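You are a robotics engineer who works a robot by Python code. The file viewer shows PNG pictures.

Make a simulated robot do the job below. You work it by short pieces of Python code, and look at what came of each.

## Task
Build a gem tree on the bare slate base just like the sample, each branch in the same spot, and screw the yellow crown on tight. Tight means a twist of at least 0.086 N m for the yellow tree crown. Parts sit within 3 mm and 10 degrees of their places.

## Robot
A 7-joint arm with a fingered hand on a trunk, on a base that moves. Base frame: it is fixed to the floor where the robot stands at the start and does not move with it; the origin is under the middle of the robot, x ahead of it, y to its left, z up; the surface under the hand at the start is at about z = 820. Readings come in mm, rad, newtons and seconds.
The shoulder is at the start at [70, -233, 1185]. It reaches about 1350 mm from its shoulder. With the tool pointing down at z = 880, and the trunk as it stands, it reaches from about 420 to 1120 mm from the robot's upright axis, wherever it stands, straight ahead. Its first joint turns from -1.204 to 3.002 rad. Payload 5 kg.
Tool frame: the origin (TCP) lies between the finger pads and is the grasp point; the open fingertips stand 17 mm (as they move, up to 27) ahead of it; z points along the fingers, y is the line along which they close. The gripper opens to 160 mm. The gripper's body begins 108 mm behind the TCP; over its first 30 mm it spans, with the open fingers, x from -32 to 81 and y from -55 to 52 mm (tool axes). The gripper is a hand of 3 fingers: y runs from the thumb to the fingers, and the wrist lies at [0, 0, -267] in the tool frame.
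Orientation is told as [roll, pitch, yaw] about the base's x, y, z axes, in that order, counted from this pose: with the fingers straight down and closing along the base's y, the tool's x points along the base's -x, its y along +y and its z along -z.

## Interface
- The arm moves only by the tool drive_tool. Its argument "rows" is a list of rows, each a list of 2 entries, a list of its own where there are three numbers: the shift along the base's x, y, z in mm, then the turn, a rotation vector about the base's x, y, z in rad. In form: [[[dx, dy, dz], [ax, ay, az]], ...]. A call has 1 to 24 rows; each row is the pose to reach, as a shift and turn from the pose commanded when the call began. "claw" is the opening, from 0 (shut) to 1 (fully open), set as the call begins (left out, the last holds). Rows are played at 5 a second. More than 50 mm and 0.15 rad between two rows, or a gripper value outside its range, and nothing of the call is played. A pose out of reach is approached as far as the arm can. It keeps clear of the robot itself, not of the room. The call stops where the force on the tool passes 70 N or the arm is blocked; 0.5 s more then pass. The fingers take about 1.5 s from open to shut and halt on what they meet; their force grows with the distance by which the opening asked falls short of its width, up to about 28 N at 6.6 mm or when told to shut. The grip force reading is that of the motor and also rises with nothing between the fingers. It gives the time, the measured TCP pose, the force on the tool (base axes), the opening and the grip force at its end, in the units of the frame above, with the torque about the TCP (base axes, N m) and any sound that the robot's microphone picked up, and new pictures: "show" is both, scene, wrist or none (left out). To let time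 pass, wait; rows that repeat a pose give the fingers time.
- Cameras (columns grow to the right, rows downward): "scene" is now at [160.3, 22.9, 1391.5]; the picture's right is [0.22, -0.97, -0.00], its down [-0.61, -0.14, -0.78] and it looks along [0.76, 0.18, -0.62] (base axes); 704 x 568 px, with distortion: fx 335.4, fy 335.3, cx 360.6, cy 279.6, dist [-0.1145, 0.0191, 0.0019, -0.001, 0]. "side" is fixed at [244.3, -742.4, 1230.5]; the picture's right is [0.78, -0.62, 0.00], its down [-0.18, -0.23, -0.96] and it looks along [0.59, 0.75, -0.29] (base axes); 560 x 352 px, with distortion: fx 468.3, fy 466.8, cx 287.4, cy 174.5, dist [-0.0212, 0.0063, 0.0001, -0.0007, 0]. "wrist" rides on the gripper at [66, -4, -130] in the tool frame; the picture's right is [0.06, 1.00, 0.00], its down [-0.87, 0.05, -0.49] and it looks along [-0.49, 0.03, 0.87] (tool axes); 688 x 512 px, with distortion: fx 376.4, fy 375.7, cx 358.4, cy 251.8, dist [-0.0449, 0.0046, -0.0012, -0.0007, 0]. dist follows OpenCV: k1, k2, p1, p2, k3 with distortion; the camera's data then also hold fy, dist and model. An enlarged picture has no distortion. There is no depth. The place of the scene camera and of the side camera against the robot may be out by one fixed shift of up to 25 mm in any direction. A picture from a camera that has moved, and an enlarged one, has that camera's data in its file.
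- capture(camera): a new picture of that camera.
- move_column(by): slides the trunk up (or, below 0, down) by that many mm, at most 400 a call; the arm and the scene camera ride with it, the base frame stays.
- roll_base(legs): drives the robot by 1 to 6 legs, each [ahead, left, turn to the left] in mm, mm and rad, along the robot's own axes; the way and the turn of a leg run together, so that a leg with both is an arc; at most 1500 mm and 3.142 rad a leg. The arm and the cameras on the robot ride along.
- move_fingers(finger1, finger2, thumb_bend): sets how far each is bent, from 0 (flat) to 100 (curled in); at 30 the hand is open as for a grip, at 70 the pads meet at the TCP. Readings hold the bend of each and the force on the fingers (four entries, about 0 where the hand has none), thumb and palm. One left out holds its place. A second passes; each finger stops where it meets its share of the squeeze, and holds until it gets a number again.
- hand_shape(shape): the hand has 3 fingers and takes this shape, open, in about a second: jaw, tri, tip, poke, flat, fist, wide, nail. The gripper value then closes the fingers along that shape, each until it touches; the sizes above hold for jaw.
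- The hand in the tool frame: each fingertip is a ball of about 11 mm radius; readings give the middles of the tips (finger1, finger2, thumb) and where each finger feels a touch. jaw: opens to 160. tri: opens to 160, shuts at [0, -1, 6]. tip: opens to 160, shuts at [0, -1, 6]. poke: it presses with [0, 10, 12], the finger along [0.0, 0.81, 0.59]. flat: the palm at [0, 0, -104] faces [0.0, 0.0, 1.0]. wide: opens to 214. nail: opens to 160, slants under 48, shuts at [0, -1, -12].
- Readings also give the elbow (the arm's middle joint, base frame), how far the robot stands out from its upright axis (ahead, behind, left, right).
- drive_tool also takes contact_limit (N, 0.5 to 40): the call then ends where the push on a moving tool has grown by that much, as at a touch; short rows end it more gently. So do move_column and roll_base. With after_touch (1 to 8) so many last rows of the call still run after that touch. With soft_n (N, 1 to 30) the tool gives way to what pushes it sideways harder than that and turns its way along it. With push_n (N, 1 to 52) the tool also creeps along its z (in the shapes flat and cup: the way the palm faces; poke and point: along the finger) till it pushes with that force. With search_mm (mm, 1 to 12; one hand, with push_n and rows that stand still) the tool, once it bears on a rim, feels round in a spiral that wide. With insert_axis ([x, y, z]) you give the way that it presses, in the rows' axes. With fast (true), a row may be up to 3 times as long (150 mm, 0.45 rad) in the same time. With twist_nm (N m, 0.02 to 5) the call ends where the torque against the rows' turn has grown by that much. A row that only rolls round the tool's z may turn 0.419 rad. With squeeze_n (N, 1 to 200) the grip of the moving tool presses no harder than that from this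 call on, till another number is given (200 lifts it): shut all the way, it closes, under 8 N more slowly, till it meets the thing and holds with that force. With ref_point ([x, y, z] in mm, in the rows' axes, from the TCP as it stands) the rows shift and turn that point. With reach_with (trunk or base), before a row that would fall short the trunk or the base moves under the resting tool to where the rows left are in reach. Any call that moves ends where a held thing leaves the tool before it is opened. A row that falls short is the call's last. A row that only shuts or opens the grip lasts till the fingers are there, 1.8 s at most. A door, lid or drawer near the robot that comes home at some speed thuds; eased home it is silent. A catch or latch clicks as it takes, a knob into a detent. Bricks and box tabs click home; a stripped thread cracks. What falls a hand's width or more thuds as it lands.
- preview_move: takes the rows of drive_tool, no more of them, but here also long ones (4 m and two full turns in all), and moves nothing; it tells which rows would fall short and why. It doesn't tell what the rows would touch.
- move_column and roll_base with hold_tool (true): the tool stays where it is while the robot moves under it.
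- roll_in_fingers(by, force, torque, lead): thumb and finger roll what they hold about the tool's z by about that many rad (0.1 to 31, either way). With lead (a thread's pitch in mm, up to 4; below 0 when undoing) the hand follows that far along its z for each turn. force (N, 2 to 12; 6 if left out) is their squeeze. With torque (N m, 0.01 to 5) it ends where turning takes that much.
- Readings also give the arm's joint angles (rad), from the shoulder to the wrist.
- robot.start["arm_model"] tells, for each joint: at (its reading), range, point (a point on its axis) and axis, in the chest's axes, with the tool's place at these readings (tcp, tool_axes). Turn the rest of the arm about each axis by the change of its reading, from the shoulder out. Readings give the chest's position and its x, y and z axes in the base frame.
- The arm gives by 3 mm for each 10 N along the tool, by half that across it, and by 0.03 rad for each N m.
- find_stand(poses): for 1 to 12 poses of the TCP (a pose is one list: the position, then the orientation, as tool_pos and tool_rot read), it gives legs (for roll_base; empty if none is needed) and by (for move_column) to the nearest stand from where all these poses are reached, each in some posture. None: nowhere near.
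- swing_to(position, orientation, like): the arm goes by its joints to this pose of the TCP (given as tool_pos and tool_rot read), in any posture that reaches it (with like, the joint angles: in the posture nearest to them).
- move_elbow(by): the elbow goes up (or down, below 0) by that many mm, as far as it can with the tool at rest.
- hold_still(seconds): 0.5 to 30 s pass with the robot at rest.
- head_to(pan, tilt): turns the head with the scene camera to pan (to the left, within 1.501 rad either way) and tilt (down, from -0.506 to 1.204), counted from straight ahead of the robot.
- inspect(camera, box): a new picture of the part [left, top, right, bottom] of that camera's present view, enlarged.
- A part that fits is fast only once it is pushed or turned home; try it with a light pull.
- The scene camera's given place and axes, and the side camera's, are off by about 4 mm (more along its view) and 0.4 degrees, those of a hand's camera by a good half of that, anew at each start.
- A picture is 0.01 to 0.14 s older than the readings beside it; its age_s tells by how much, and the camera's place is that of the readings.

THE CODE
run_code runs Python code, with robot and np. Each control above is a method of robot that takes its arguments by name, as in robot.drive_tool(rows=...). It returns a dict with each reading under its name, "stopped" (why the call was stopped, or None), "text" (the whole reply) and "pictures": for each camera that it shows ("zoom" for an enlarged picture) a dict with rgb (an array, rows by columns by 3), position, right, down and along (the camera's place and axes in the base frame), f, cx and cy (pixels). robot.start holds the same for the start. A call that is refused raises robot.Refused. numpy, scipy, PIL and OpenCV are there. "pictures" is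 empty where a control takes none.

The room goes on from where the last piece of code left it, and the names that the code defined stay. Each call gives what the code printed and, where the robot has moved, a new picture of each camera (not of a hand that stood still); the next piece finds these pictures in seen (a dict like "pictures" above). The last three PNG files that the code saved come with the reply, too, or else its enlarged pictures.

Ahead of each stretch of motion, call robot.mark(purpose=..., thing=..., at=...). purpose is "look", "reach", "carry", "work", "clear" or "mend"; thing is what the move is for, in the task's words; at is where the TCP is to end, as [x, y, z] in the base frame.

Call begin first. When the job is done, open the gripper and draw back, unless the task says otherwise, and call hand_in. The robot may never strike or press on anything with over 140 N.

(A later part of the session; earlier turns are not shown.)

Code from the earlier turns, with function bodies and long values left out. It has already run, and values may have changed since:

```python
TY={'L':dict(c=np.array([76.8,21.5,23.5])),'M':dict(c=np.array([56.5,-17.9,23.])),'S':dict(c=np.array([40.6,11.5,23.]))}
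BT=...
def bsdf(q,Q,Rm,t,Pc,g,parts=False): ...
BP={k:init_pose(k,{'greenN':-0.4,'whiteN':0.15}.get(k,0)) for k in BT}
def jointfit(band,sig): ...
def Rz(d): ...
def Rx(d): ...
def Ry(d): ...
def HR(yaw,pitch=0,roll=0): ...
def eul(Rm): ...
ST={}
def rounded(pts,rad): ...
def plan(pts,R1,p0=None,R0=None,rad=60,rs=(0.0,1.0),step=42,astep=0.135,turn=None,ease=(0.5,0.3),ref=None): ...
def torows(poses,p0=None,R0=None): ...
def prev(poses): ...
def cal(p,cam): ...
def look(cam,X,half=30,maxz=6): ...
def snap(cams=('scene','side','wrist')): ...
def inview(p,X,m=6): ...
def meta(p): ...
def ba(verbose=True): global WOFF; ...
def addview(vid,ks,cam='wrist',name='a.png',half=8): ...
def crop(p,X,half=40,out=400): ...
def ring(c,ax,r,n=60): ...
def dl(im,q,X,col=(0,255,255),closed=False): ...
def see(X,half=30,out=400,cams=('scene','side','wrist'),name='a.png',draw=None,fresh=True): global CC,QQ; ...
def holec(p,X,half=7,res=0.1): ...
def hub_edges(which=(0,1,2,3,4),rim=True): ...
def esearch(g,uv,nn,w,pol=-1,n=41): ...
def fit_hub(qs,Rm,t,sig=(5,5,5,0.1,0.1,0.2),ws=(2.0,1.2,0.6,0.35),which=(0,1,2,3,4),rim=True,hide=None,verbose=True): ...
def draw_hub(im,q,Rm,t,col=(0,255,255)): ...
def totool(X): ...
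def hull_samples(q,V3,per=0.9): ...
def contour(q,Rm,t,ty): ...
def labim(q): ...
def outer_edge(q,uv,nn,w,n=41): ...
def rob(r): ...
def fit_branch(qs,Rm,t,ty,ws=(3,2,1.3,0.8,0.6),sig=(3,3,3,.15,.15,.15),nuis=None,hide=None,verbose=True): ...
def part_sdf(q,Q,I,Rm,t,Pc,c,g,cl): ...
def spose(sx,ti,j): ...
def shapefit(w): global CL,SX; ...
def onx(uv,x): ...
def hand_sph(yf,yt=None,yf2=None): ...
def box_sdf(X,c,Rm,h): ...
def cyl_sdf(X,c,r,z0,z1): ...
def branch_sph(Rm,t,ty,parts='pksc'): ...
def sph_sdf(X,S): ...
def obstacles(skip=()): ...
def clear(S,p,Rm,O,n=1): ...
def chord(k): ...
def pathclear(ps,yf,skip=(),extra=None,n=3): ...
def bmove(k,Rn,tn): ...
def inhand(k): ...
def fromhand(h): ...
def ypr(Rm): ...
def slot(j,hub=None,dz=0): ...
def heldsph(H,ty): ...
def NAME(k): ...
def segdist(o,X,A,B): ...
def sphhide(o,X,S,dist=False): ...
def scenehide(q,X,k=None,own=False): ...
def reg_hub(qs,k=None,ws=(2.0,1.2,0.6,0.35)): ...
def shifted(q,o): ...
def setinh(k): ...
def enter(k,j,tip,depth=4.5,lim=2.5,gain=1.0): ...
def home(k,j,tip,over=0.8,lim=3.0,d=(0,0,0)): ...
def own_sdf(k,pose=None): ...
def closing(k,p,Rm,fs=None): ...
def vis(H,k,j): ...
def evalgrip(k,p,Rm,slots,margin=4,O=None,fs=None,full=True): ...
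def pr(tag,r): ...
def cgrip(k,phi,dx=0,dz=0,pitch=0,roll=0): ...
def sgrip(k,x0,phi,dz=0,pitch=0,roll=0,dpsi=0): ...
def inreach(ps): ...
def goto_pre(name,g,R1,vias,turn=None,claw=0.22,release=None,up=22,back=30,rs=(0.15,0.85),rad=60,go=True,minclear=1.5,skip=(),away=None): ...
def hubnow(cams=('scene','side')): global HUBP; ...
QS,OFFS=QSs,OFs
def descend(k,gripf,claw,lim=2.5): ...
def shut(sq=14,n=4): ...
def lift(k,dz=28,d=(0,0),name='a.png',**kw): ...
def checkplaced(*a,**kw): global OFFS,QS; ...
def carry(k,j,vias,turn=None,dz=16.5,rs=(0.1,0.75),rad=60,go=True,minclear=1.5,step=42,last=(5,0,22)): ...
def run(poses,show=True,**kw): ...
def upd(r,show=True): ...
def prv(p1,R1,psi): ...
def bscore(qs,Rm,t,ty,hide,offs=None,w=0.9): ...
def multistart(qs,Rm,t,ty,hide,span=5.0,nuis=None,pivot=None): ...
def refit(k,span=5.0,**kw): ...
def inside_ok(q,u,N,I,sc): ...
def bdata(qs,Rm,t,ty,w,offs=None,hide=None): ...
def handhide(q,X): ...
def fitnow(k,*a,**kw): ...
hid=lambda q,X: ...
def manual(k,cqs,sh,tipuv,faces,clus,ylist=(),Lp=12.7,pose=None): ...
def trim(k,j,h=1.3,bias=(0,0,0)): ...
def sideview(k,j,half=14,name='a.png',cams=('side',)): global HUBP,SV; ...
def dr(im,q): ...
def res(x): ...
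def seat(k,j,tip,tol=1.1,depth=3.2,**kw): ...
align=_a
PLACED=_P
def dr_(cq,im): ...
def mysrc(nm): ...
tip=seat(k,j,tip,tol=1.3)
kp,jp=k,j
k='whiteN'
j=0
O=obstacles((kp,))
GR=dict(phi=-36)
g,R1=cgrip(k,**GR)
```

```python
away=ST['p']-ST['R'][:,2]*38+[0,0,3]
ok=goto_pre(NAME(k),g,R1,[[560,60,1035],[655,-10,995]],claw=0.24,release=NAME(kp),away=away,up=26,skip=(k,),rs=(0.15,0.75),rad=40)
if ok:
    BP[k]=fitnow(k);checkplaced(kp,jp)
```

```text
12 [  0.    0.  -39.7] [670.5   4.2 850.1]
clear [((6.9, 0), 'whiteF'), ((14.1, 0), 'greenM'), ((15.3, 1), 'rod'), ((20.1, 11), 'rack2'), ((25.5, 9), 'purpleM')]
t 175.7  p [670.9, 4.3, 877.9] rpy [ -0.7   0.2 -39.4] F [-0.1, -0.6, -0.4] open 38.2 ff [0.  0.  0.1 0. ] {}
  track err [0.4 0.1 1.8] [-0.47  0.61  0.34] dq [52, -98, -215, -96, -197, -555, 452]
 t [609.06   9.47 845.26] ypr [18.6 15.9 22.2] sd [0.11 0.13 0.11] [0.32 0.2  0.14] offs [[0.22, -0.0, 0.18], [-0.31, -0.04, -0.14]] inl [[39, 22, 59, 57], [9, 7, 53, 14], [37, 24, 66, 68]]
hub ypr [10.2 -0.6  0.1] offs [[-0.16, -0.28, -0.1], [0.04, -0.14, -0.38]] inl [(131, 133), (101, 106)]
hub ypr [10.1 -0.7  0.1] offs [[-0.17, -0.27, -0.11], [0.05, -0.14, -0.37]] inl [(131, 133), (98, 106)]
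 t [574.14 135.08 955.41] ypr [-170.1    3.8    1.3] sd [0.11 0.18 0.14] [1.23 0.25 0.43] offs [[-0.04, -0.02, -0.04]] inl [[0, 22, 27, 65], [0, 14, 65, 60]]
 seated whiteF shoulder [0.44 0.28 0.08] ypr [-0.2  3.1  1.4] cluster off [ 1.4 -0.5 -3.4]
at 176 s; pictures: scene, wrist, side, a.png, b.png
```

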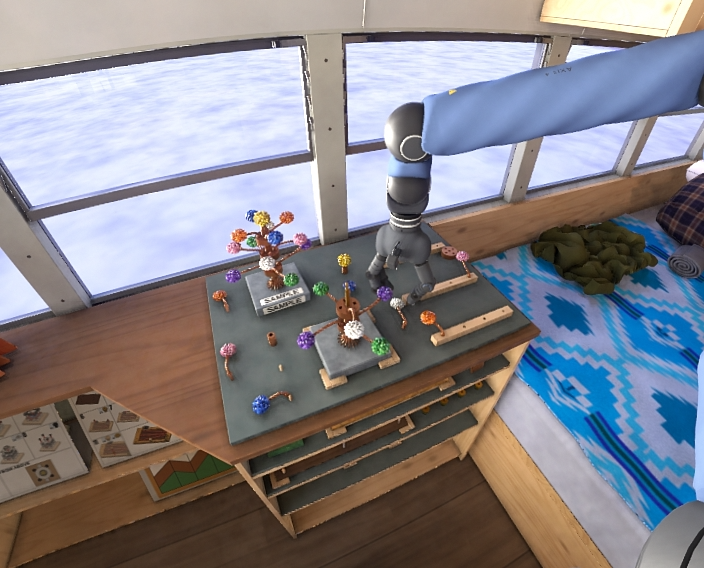

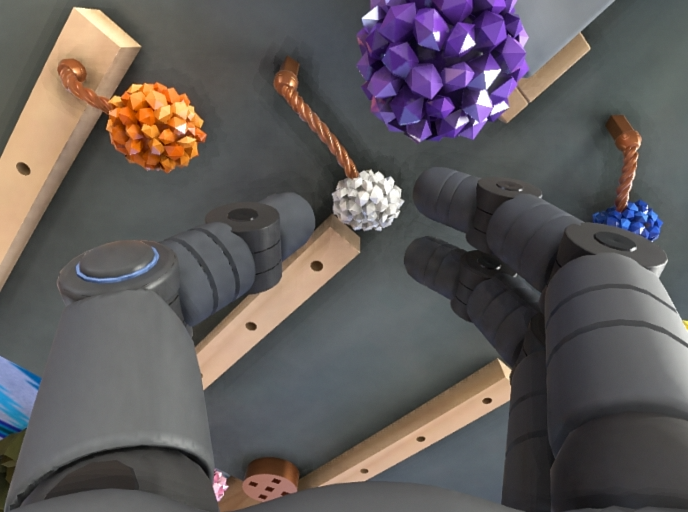

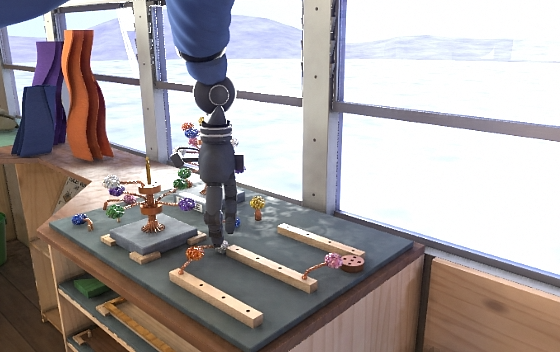

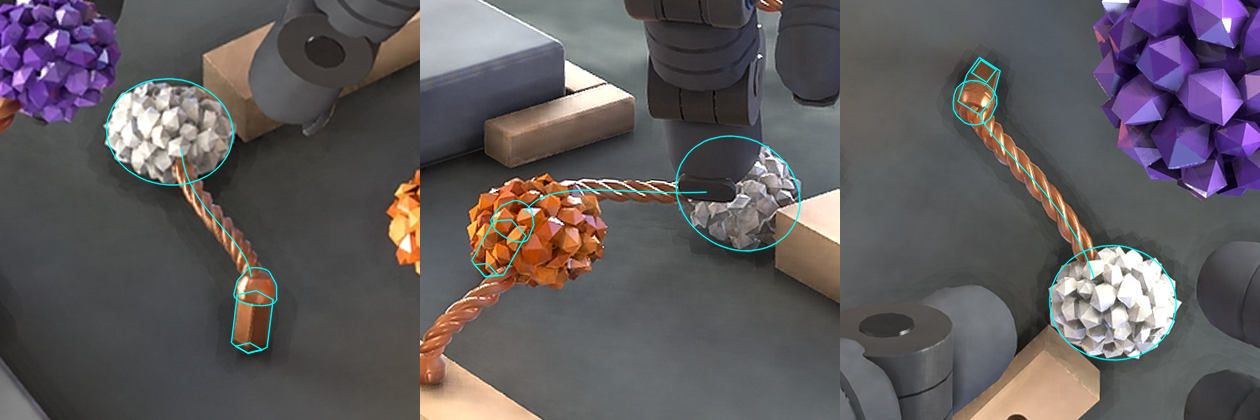

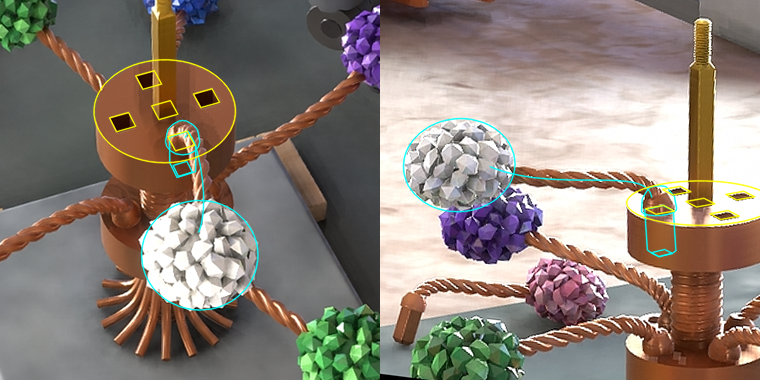

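```python
GR=dict(phi=-37)
r=descend(k,lambda:cgrip(k,**GR),0.19)
if ST['p'][2]<853.5:
    BP[k]=fitnow(k,name='b.png');c=chord(k)[1];print('cluster in tool',totool(c+0).round(1),OFFS[2])
```

```text
grip y0 20.5 (6.9, 'rack2') low 0.3 own 6.3 ['c40', 'c42', 'c6'] {}
shift [ -1.1   -0.49 -27.9 ]
t 177.7 stopped in row 5: the force on the tool changed by as much a p [669.5, 2.9, 850.6] rpy [  0.2  -0.2 -41.3] F [1.1, -1.1, 0.4] open 30.7 ff [0.1 0.  0.  0. ] {}
  track err [-0.3 -0.9  0.6] [ 0.02 -0.24 -0.49] dq [-42, 12, -3, 7, 22, -56, 30]
 t [608.84   9.58 845.15] ypr [18.6 15.7 22.2] sd [0.1  0.13 0.11] [0.33 0.22 0.16] offs [[0.28, -0.04, 0.23], [0.97, 0.29, -0.59]] inl [[36, 22, 59, 38], [16, 3, 42, 12], [37, 26, 64, 58]]
cluster in tool [0.5 3.1 7.5] [ 0.971  0.285 -0.592]
at 178 s; pictures: scene, wrist, side, b.png
```

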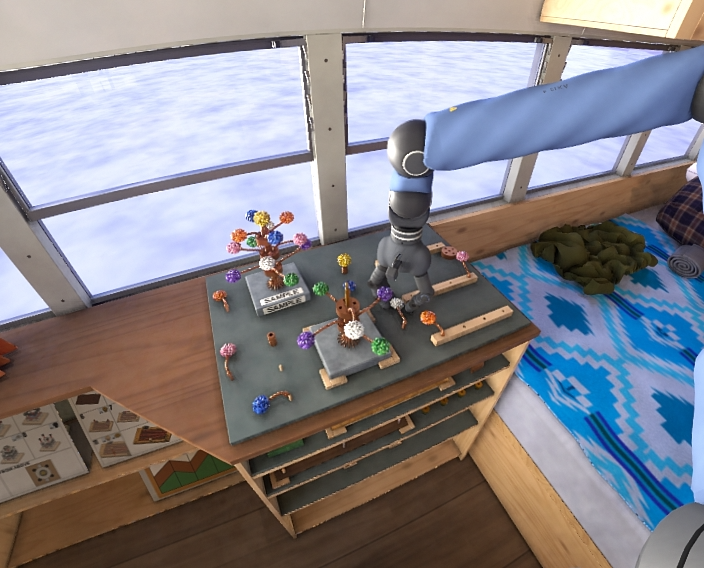

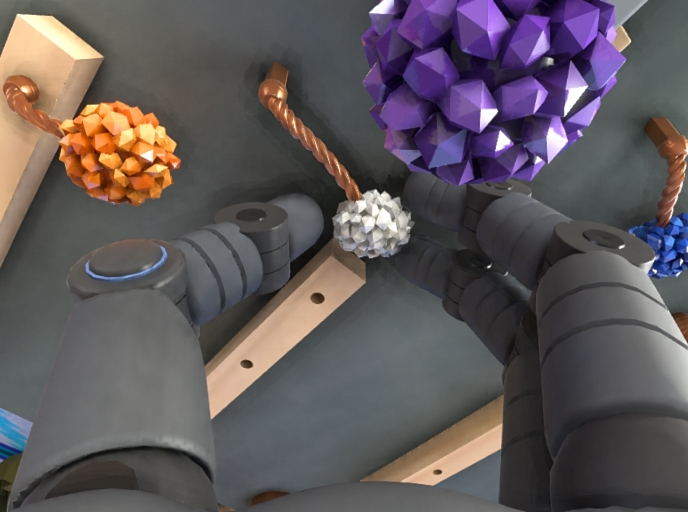

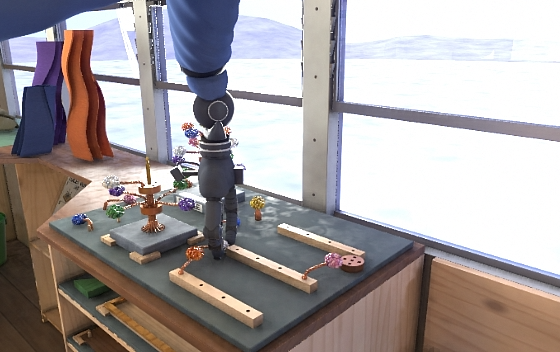

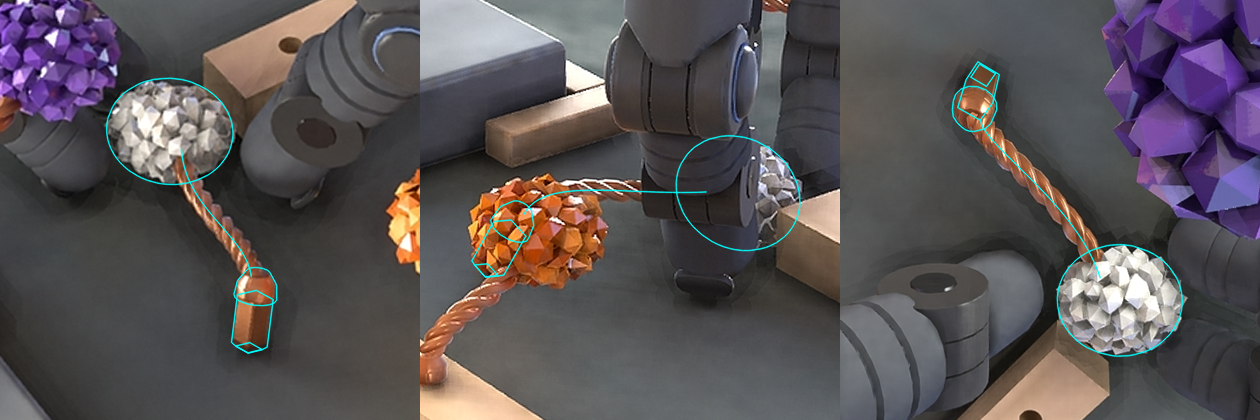

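```python
shut(14);print(ST['fingertips'])
lift(k,dz=32,d=(0,0))
H=inhand(k);print('cluster in tool',(H[0]@TY[BT[k]]['c']+H[1]).round(1))
```

```text
t 179.3  p [669.7, 3.2, 851.0] rpy [  0.3  -0.2 -41.3] F [-0.1, 0.2, -0.3] open 22.4 ff [3.3 4.7 8.  0. ] {}
  track err [0.2 0.3 0.4] [ 0.09 -0.08  0.  ] dq [2, 0, 2, 0, 0, 0, 0]
[[15.0, 20.2, 6.4], [-15.1, 20.3, 5.5], [0.2, -22.0, 3.7]]
t 180.6  p [669.3, 1.8, 884.0] rpy [  0.3  -0.2 -41.3] F [0.4, -0.7, -0.3] open 20.5 ff [ 5.2  5.9 10.8  0. ] {}
  track err [-0.4 -1.4  1. ] [0. 0. 0.] dq [36, 7, 26, 6, -36, 43, -2]
 t [608.6    9.73 877.64] ypr [17.  15.8 23. ] sd [0.08 0.13 0.09] [0.33 0.19 0.17] offs [[-0.08, -0.0, -0.06], [-0.34, -0.2, -1.36]] inl [[41, 21, 57, 28], [42, 21, 58, 26], [37, 22, 63, 30]]
in hand [59.9 16.1 22.2] [ 50.  -35.4   5.5] -> [58.2 16.2 23. ] [ 50.9 -34.1   6. ]
cluster in tool [0.1 2.3 8.8]
at 181 s; pictures: scene, wrist, side, a.png
```

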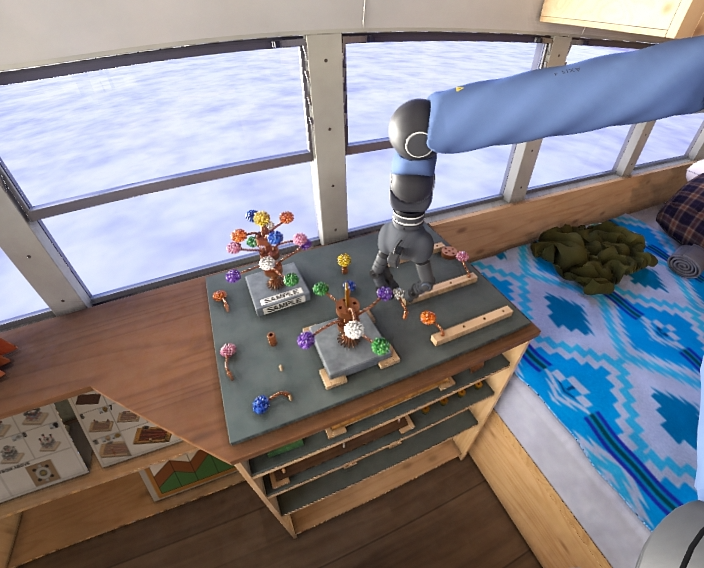

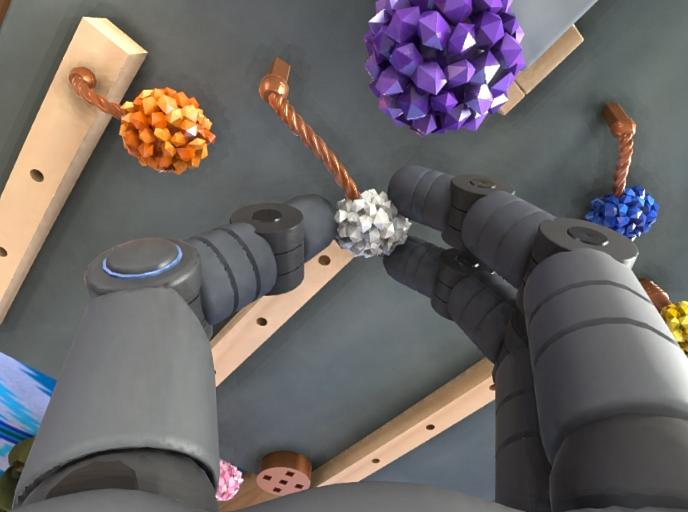

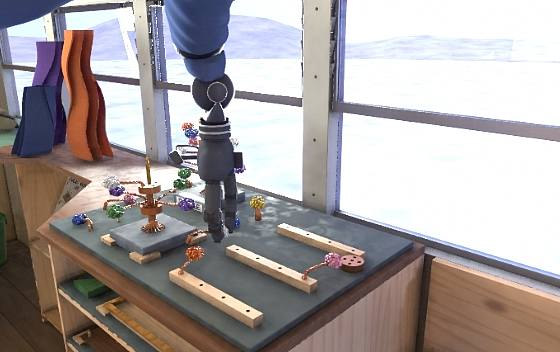

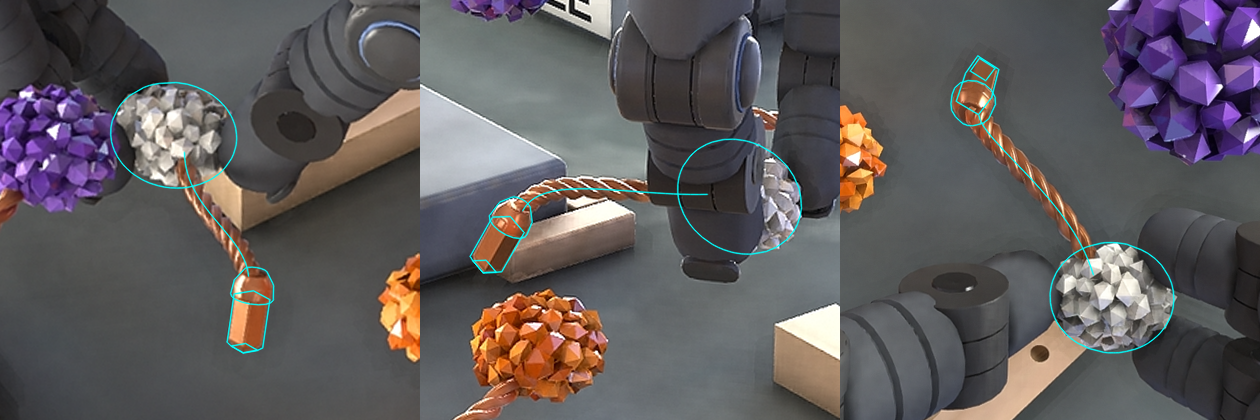

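```python
j=0
ok=carry(k,j,[[676,0,985],[680,70,1030]],dz=20.5,rs=(0.15,0.8),last=(8,0,22),minclear=3.5,rad=45)
if ok: tip=align(k,j,wide=True,ws=(3.5,2.5,1.5,0.9,0.6))
```

```text
9 [  1.5 -28.1 -45.3] [ 655.3  134.6 1006.2]
clear [((4.7, 8), 'rod'), ((7.1, 8), 'stack'), ((21.1, 8), 'whiteF'), ((22.2, 2), 'purpleM'), ((23.6, 0), 'rack2')]
t 182.8  p [655.5, 133.7, 1005.8] rpy [  1.3 -28.1 -45. ] F [-0.1, 0.8, -0.4] open 20.6 ff [ 5.4  6.2 10.6  0.1] {}
  track err [ 0.2 -0.9 -0.4] [-0.09  0.08  0.23] dq [301, -501, -44, 146, -30, -71, 567]
hub ypr [10.1 -0.7  0.1] offs [[-0.21, -0.18, -0.17], [0.06, -0.14, -0.36], [0.35, -0.88, -0.35]] inl [(129, 131), (101, 109), (52, 64)]
 t [602.33 141.38 977.5 ] ypr [10.2 -0.6 -0.2] sd [0.04 0.05 0.07] [0.32 0.19 0.26] offs [] inl [[15, 9, 0, 0], [34, 14, 0, 0], [17, 19, 0, 0], [0, 0, 56, 37], [0, 0, 53, 30], [0, 0, 65, 43]]
 slip in hand: peg [-0.06  0.33  0.18] turn [-0.3  0.2 -0.3]
 TIP (out,left,up) [0.68 0.94 8.61] shoulder [ 0.71  1.   21.81] ypr [ 0.   0.1 -0.3]
at 183 s; pictures: scene, wrist, side, a.png
```

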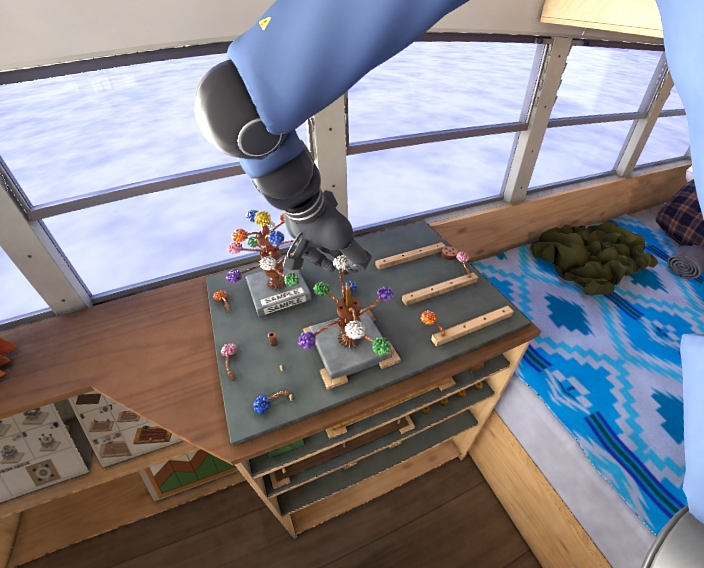

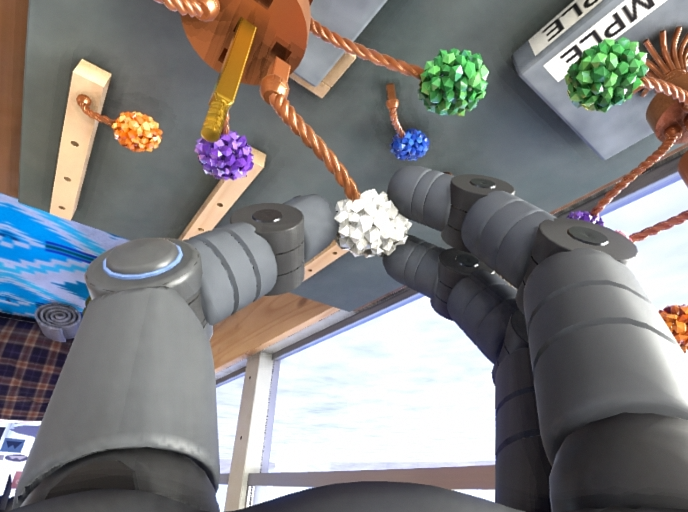

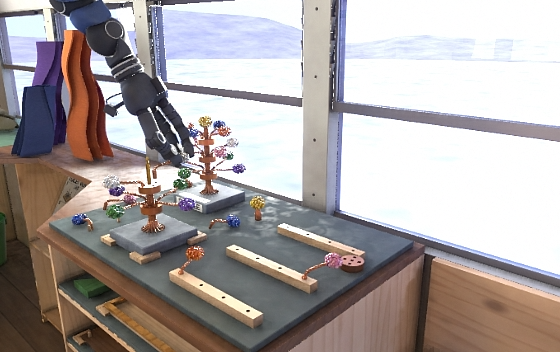

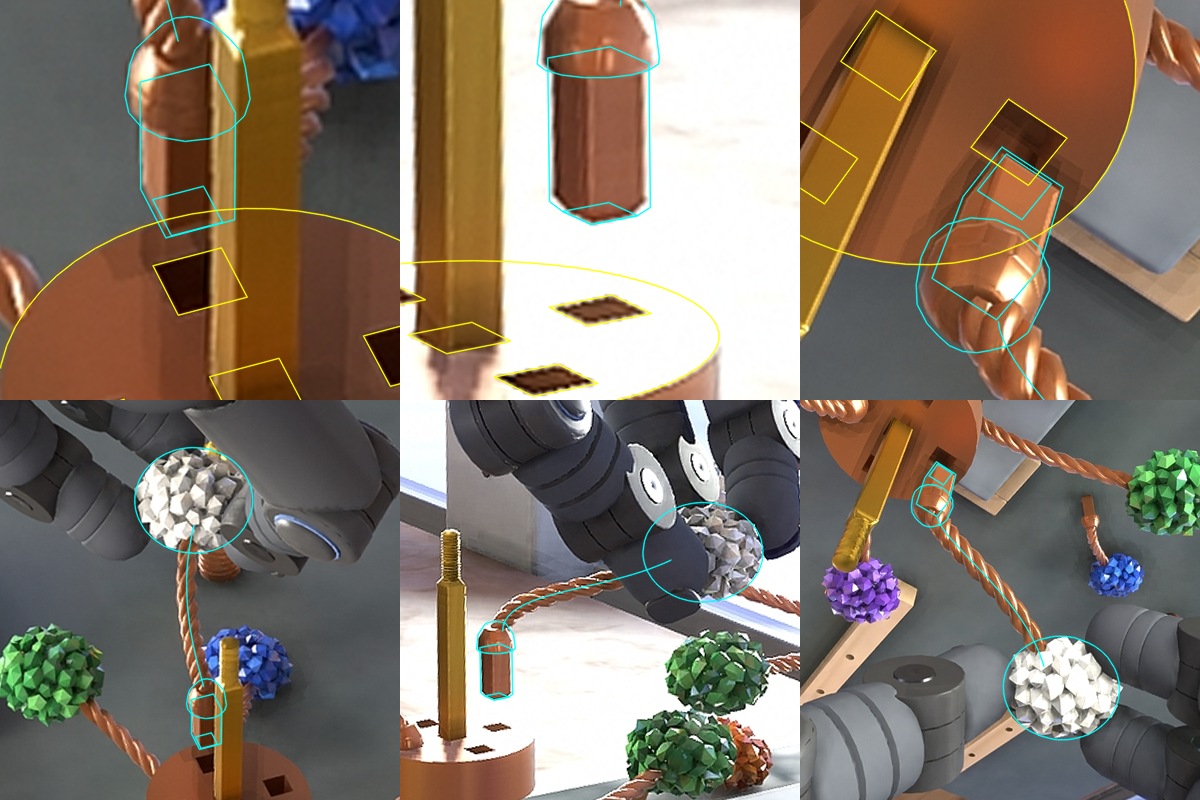

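```python
trim(k,j,h=1.8);tip=align(k,j)
print(clear(hand_sph(21)[0],ST['p']-[0,0,tip[2]+14],ST['R'],obstacles((k,)),3))
tip=seat(k,j,tip,tol=1.3)
```

```text
move [-0.48 -1.25 -6.79] [ 0.3 -0.1 -0. ]
t 184.0  p [654.8, 132.8, 999.2] rpy [  1.4 -28.  -44.9] F [-0.1, 0.1, 0.8] open 20.6 ff [ 5.5  6.3 10.7  0. ] {}
  track err [-0.2  0.3  0.2] [-0.16  0.12  0.18] dq [-11, 0, -3, 6, 2, -12, 7]
hub ypr [10.1 -0.7  0.1] offs [[-0.24, -0.32, -0.17], [0.05, -0.14, -0.35], [-0.25, -0.51, -0.8]] inl [(120, 125), (96, 104), (58, 65)]
 t [601.74 139.7  970.19] ypr [10.6 -1.1 -0.2] sd [0.04 0.06 0.1 ] [0.34 0.22 0.27] offs [] inl [[10, 10, 0, 0], [17, 14, 0, 0], [17, 21, 0, 0], [0, 0, 50, 37], [0, 0, 58, 33], [0, 0, 66, 43]]
 slip in hand: peg [ 0.13 -0.04 -0.18] turn [ 0.  -0.5  0.4]
 TIP (out,left,up) [-0.19 -0.63  1.33] shoulder [-0.28 -0.57 14.53] ypr [ 0.4 -0.4 -0.3]
[(14.4, 'rod'), (21.0, 'greenN'), (30.9, 'stack')]
t 185.3  p [654.8, 134.1, 993.9] rpy [  1.4 -28.  -44.9] F [-0.1, 1.0, -0.2] open 20.6 ff [ 5.6  6.3 10.6  0.1] {}
  track err [-0.1  0.6 -0.8] [0. 0. 0.] dq [-9, -1, -2, -2, 0, -9, 4]
hub ypr [10.4 -0.4  0. ] offs [[-0.2, -0.22, -0.15], [0.04, -0.14, -0.39], [-0.38, -0.33, -1.13]] inl [(112, 116), (76, 82), (53, 60)]
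 t [602.17 140.69 966.13] ypr [10.3 -0.5  0.3] sd [0.04 0.05 0.12] [0.44 0.25 0.29] offs [] inl [[6, 11, 0, 0], [16, 16, 0, 0], [13, 19, 0, 0], [0, 0, 52, 33], [0, 0, 59, 33], [0, 0, 65, 38]]
 slip in hand: peg [-0.24  0.24  0.4 ] turn [ 0.4  0.5 -0.3]
 TIP (out,left,up) [ 0.25  0.31 -2.68] shoulder [ 0.22  0.25 10.52] ypr [-0.1 -0.1  0.3]
t 186.8  p [656.1, 133.9, 982.7] rpy [  1.4 -28.  -44.9] F [1.1, -0.3, 1.3] open 20.4 ff [ 5.8  6.8 10.8  0. ] {}
  track err [ 1.3 -0.2  0.2] [0. 0. 0.] dq [-17, -6, -5, 3, 2, -18, 12]
hub ypr [11.3 -0.2  0.1] offs [[-0.38, 0.16, -0.39], [-0.11, -0.06, -0.3], [0.77, -0.42, -1.36]] inl [(108, 116), (72, 80), (69, 74)]
 t [601.66 141.   955.49] ypr [10.6 -0.7  1.6] sd [0.1  0.13 0.15] [1.15 0.33 0.45] offs [] inl [[0, 5, 0, 0], [0, 4, 0, 0], [0, 13, 0, 0], [0, 0, 51, 33], [0, 0, 58, 30], [0, 0, 65, 39]]
 slip in hand: peg [-0.09  0.27  0.35] turn [ 1.3 -0.2  0.4]
 TIP (out,left,up) [ -0.15   0.75 -13.24] shoulder [-0.29  0.41 -0.05] ypr [-0.8 -0.6  1.5]
at 187 s; pictures: scene, wrist, side, a.png, b.png
```

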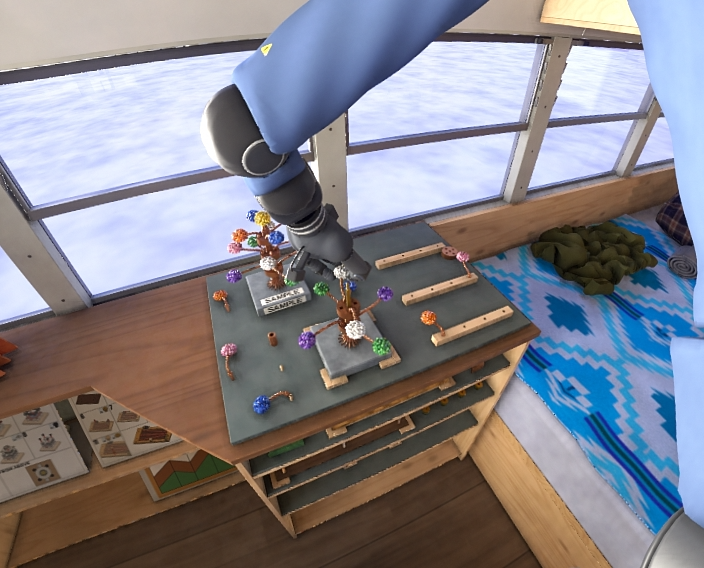

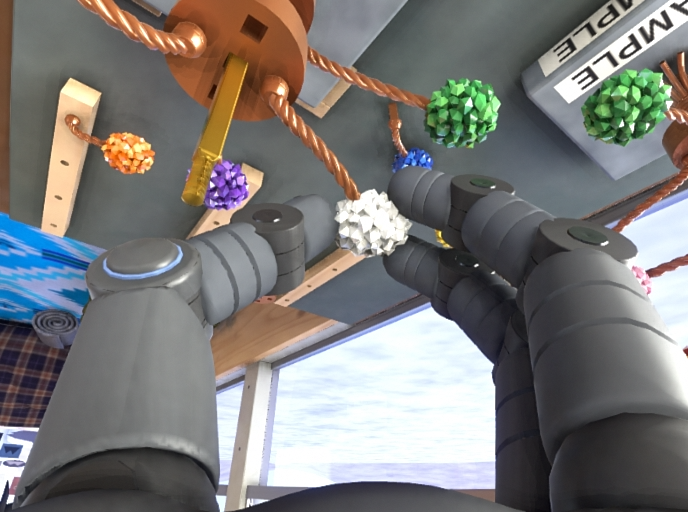

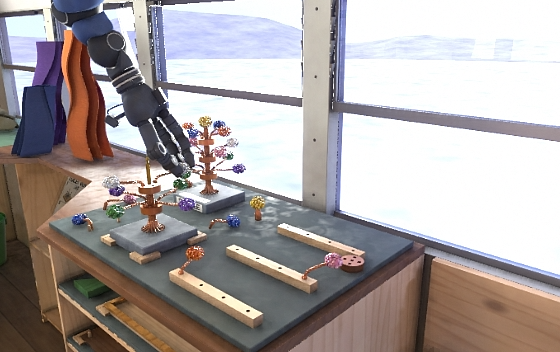

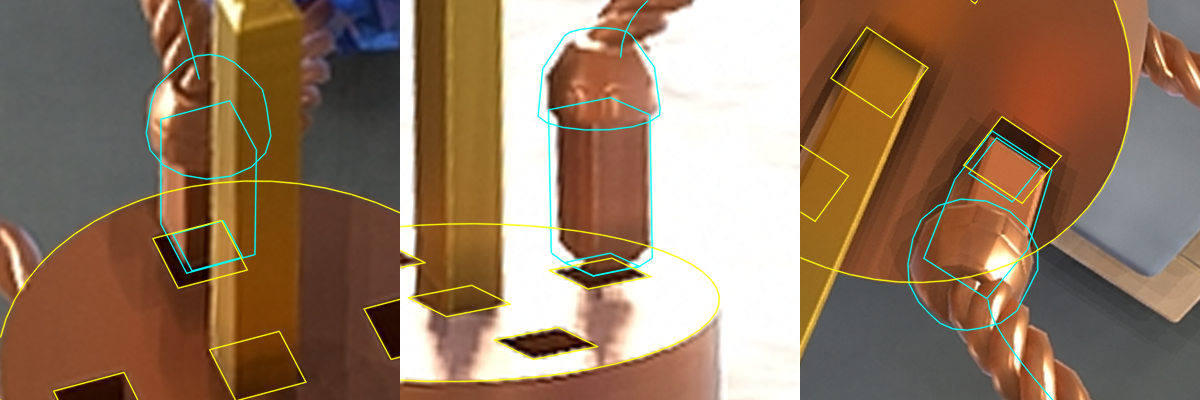

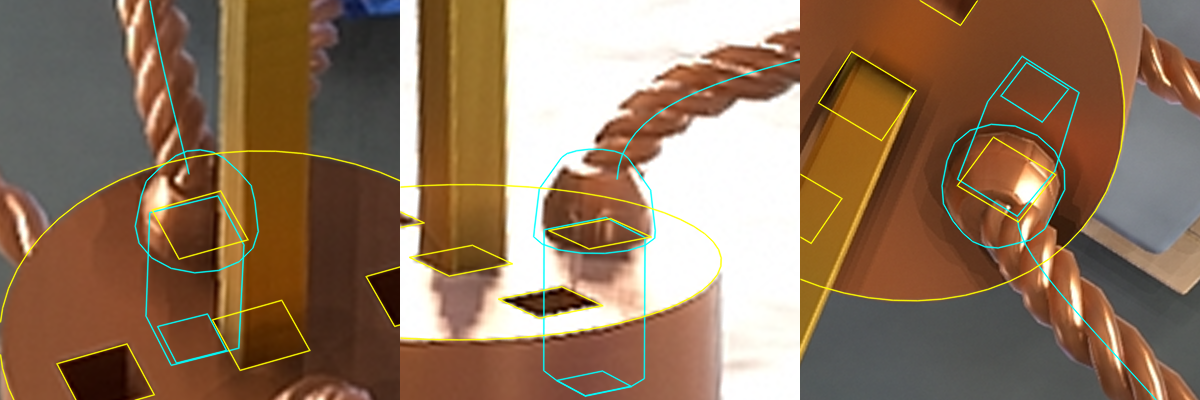

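```python
kp,jp=k,j
BP[kp]=(slot(jp)[0]@Ry(3),slot(jp)[1]);PLACED.append(kp)
k='pinkL';j=1;GR=dict(phi=-38);g,R1=cgrip(k,**GR);pr('grip',evalgrip(k,g,R1,(j,)))
away=ST['p']-ST['R'][:,2]*30+[4,0,18]
ok=goto_pre(NAME(k),g,R1,[[635,230,1040],[622,360,985]],claw=0.22,release=NAME(kp),away=away,up=26,skip=(k,),rs=(0.15,0.8),rad=45,minclear=3)
if ok:
    BP[k]=fitnow(k);checkplaced(kp,jp)
```

```text
grip y0 20.2 (39.8, 'spB') low 0.3 own 6.4 ['c38', 'c40', 'c2'] {1: ([20.0, -12.0, 46.0], (8.7, 'whiteN'), [np.float64(1.0), np.float64(0.6), np.float64(0.8)])}
11 [  0.    0.  -33.2] [627.4 383.7 850.1]
clear [((3.0, 0), 'whiteN'), ((15.8, 0), 'rod'), ((23.7, 0), 'greenN'), ((32.5, 0), 'stack'), ((43.2, 3), 'sample')]
NOT MOVED
at 187 s; pictures: scene, wrist, side
```

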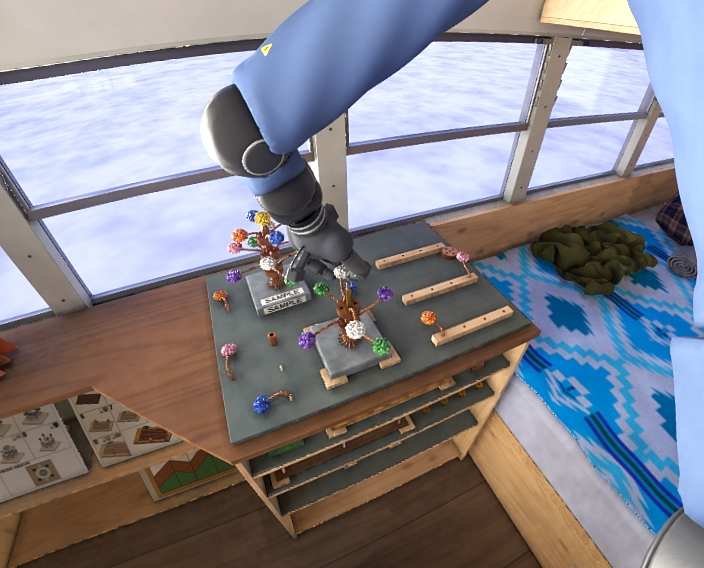

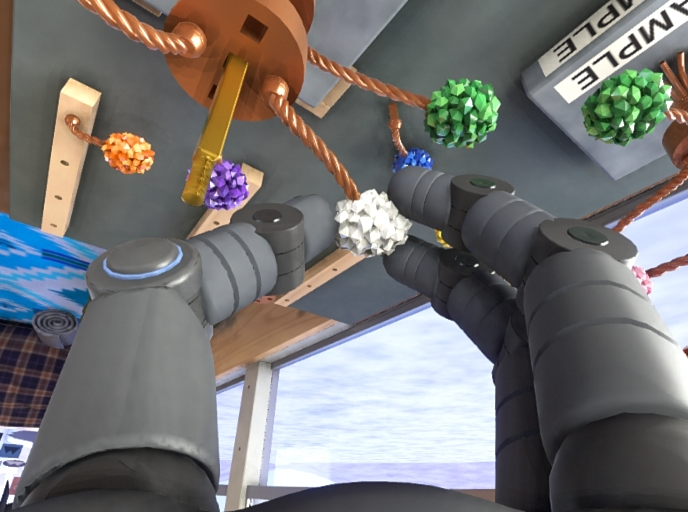

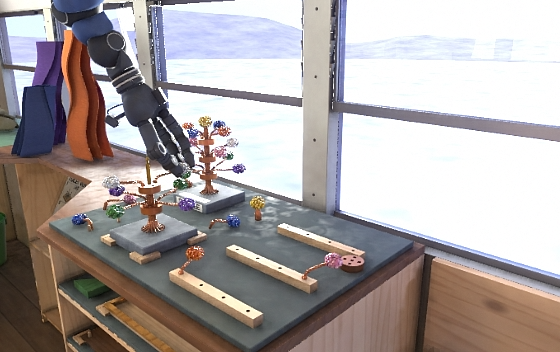

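```python
for ph in (-35,-30,-25): pr(str(ph),evalgrip(k,*cgrip(k,ph),(j,)))
GR=dict(phi=-33);g,R1=cgrip(k,**GR)
away=ST['p']-ST['R'][:,2]*36+[0,0,8]
ok=goto_pre(NAME(k),g,R1,[[630,230,1045],[622,360,985]],claw=0.24,release=NAME(kp),away=away,up=26,skip=(k,),rs=(0.15,0.8),rad=35,minclear=3)
if ok:
    BP[k]=fitnow(k);checkplaced(kp,jp)
```

```text
-35 y0 20.2 (37.5, 'spB') low 0.3 own 6.9 ['c38', 'c40', 'c2'] {1: ([20.0, -13.0, 49.0], (9.4, 'whiteN'), [np.float64(1.0), np.float64(0.6), np.float64(0.8)])}
-30 y0 20.2 (34.0, 'spB') low 0.3 own 7.6 ['c38', 'c40', 'c2'] {1: ([19.0, -14.0, 54.0], (11.5, 'whiteN'), [np.float64(1.0), np.float64(0.6), np.float64(0.5)])}
-25 y0 20.2 (30.8, 'spB') low 0.3 own 8.4 ['c39', 'c40', 'c1'] {1: ([17.0, -16.0, 59.0], (14.1, 'whiteN'), [np.float64(1.0), np.float64(0.6), np.float64(0.5)])}
11 [  0.    0.  -28.2] [627.5 383.7 850.1]
clear [((4.4, 0), 'whiteN'), ((12.1, 1), 'rod'), ((23.1, 0), 'greenN'), ((31.1, 0), 'stack'), ((44.9, 10), 'spB')]
t 190.5  p [626.4, 384.3, 876.2] rpy [  0.2   0.1 -28.5] F [0.3, 0.1, 0.7] open 39.6 ff [0.1 0.1 0.1 0.1] {}
  track err [-1.1  0.6  0.1] [ 0.21  0.02 -0.24] dq [-267, -169, 132, -311, 254, 221, -251]
 t [565.96 379.13 845.54] ypr [19.6 23.1 -2.6] sd [0.07 0.17 0.1 ] [0.27 0.18 0.13] offs [[0.21, -0.03, 0.13], [1.34, -0.08, -0.43]] inl [[37, 27, 63, 43], [30, 14, 63, 34], [28, 25, 64, 56]]
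hub ypr [11.3  0.2  0.2] offs [[-0.26, 0.13, -0.27], [-0.24, -0.02, -0.34]] inl [(114, 116), (76, 79)]
hub ypr [11.4  0.2  0.2] offs [[-0.25, 0.12, -0.26], [-0.25, -0.02, -0.34]] inl [(113, 116), (76, 79)]
 t [602.11 140.37 955.57] ypr [10.7  3.1  1.8] sd [0.12 0.19 0.15] [1.19 0.29 0.4 ] offs [[0.0, -0.01, 0.01]] inl [[0, 10, 49, 64], [0, 15, 63, 53]]
 seated whiteN shoulder [ 0.02 -0.31  0.13] ypr [-0.7  2.9  1.6] cluster off [ 0.8 -1.6 -3.2]
at 191 s; pictures: scene, wrist, side, a.png, b.png
```

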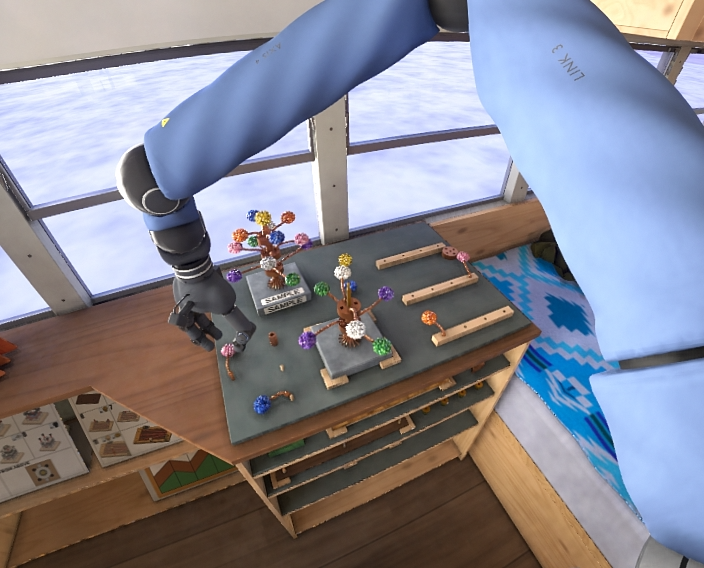

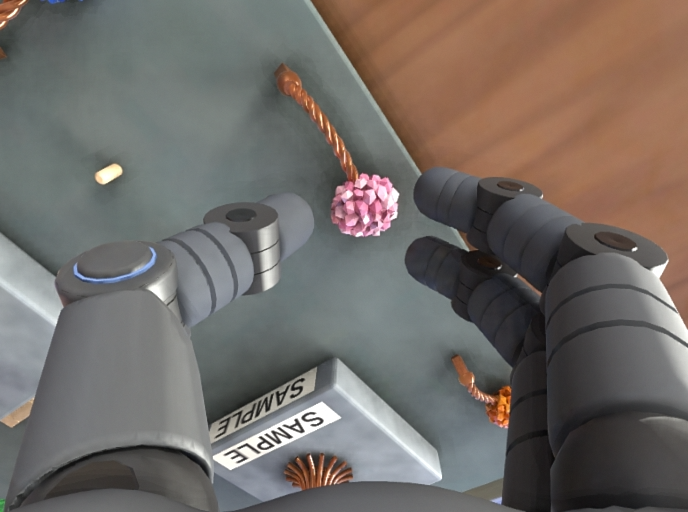

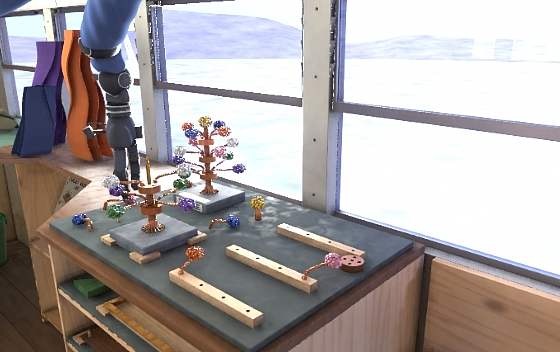

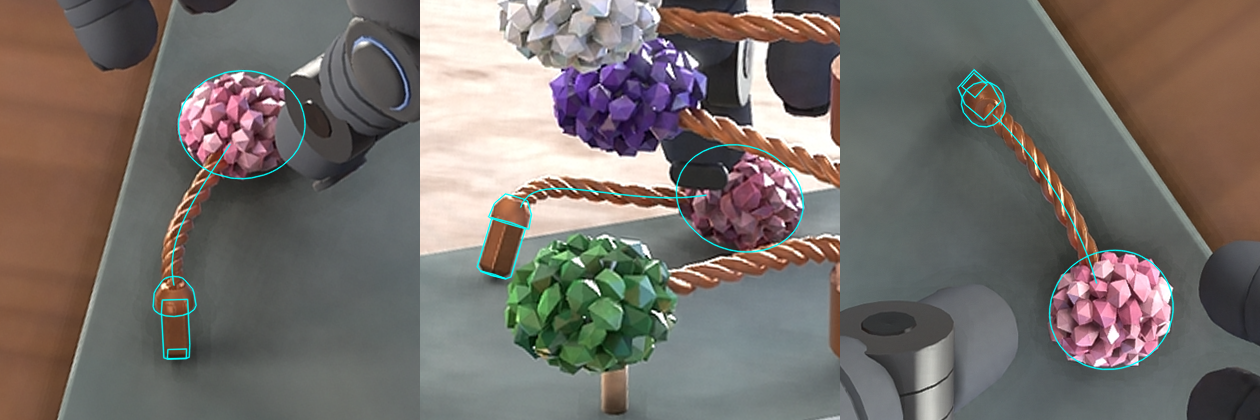

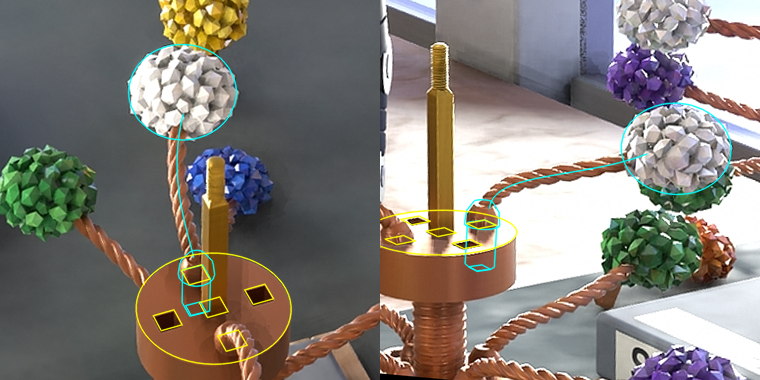

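```python
r=descend(k,lambda:cgrip(k,**GR),0.21)
BP[k]=fitnow(k,name='b.png');c=totool(chord(k)[1]-OFFS[2]*0);print('cluster in tool',c.round(1),OFFS[2])
if ST['p'][2]<853 and abs(c[0])<3.5 and abs(c[1]-2)<3.5 and c[2]<9.5:
    shut(14);print(ST['fingertips'])
    lift(k,dz=32,d=(0,0))
    H=inhand(k);print('cluster in tool',(H[0]@TY[BT[k]]['c']+H[1]).round(1))
```

```text
grip y0 20.2 (35.1, 'spB') low 0.3 own 7.2 ['c38', 'c40', 'c2'] {}
shift [  2.35  -1.44 -26.49]
t 192.5 stopped in row 5: the force on the tool changed by as much a p [629.2, 381.8, 850.8] rpy [ -0.1   0.1 -28.3] F [-0.5, 0.1, 1.3] open 33.0 ff [0. 1. 0. 0.] {}
  track err [ 0.4 -1.1  1.1] [-0.02  0.08 -0.22] dq [-35, -7, -17, -11, 6, -31, -14]
 t [565.95 379.03 845.69] ypr [19.4 23.3 -2.8] sd [0.07 0.17 0.1 ] [0.27 0.19 0.13] offs [[0.15, -0.03, 0.1], [0.2, -0.08, -1.39]] inl [[39, 26, 64, 60], [30, 13, 62, 16], [28, 24, 65, 66]]
cluster in tool [2.1 1.8 6.7] [ 0.199 -0.079 -1.386]
t 193.9  p [629.3, 381.7, 850.7] rpy [ -0.1   0.1 -28.3] F [-0.1, -0.2, 1.0] open 18.3 ff [ 6.8  5.5 12.4  0. ] {}
  track err [ 0.1 -0.1 -0.1] [0. 0. 0.] dq [-1, 0, 0, 0, 0, 0, 0]
[[15.3, 21.3, 5.9], [-14.9, 18.9, 5.9], [-0.4, -20.3, 4.0]]
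t 195.2  p [627.9, 382.4, 882.8] rpy [ -0.1   0.1 -28.3] F [-0.2, -1.2, 0.0] open 18.3 ff [ 7.   5.4 12.6  0. ] {}
  track err [-1.4  0.7  0.1] [0. 0. 0.] dq [34, 14, 31, 6, -27, 40, -2]
 t [566.05 378.07 878.75] ypr [20.7 24.9 -4.8] sd [0.07 0.17 0.09] [0.29 0.21 0.15] offs [[0.22, -0.04, 0.15], [-0.11, 0.27, -1.0]] inl [[40, 26, 61, 35], [35, 12, 17, 22], [27, 26, 64, 49]]
in hand [47.7 23.2 -2.9] [ 54.5 -32.4   5.1] -> [49.  24.8 -4.8] [ 52.4 -33.1   4.1]
cluster in tool [1.4 2.9 6.8]
at 195 s; pictures: scene, wrist, side, b.png, a.png
```

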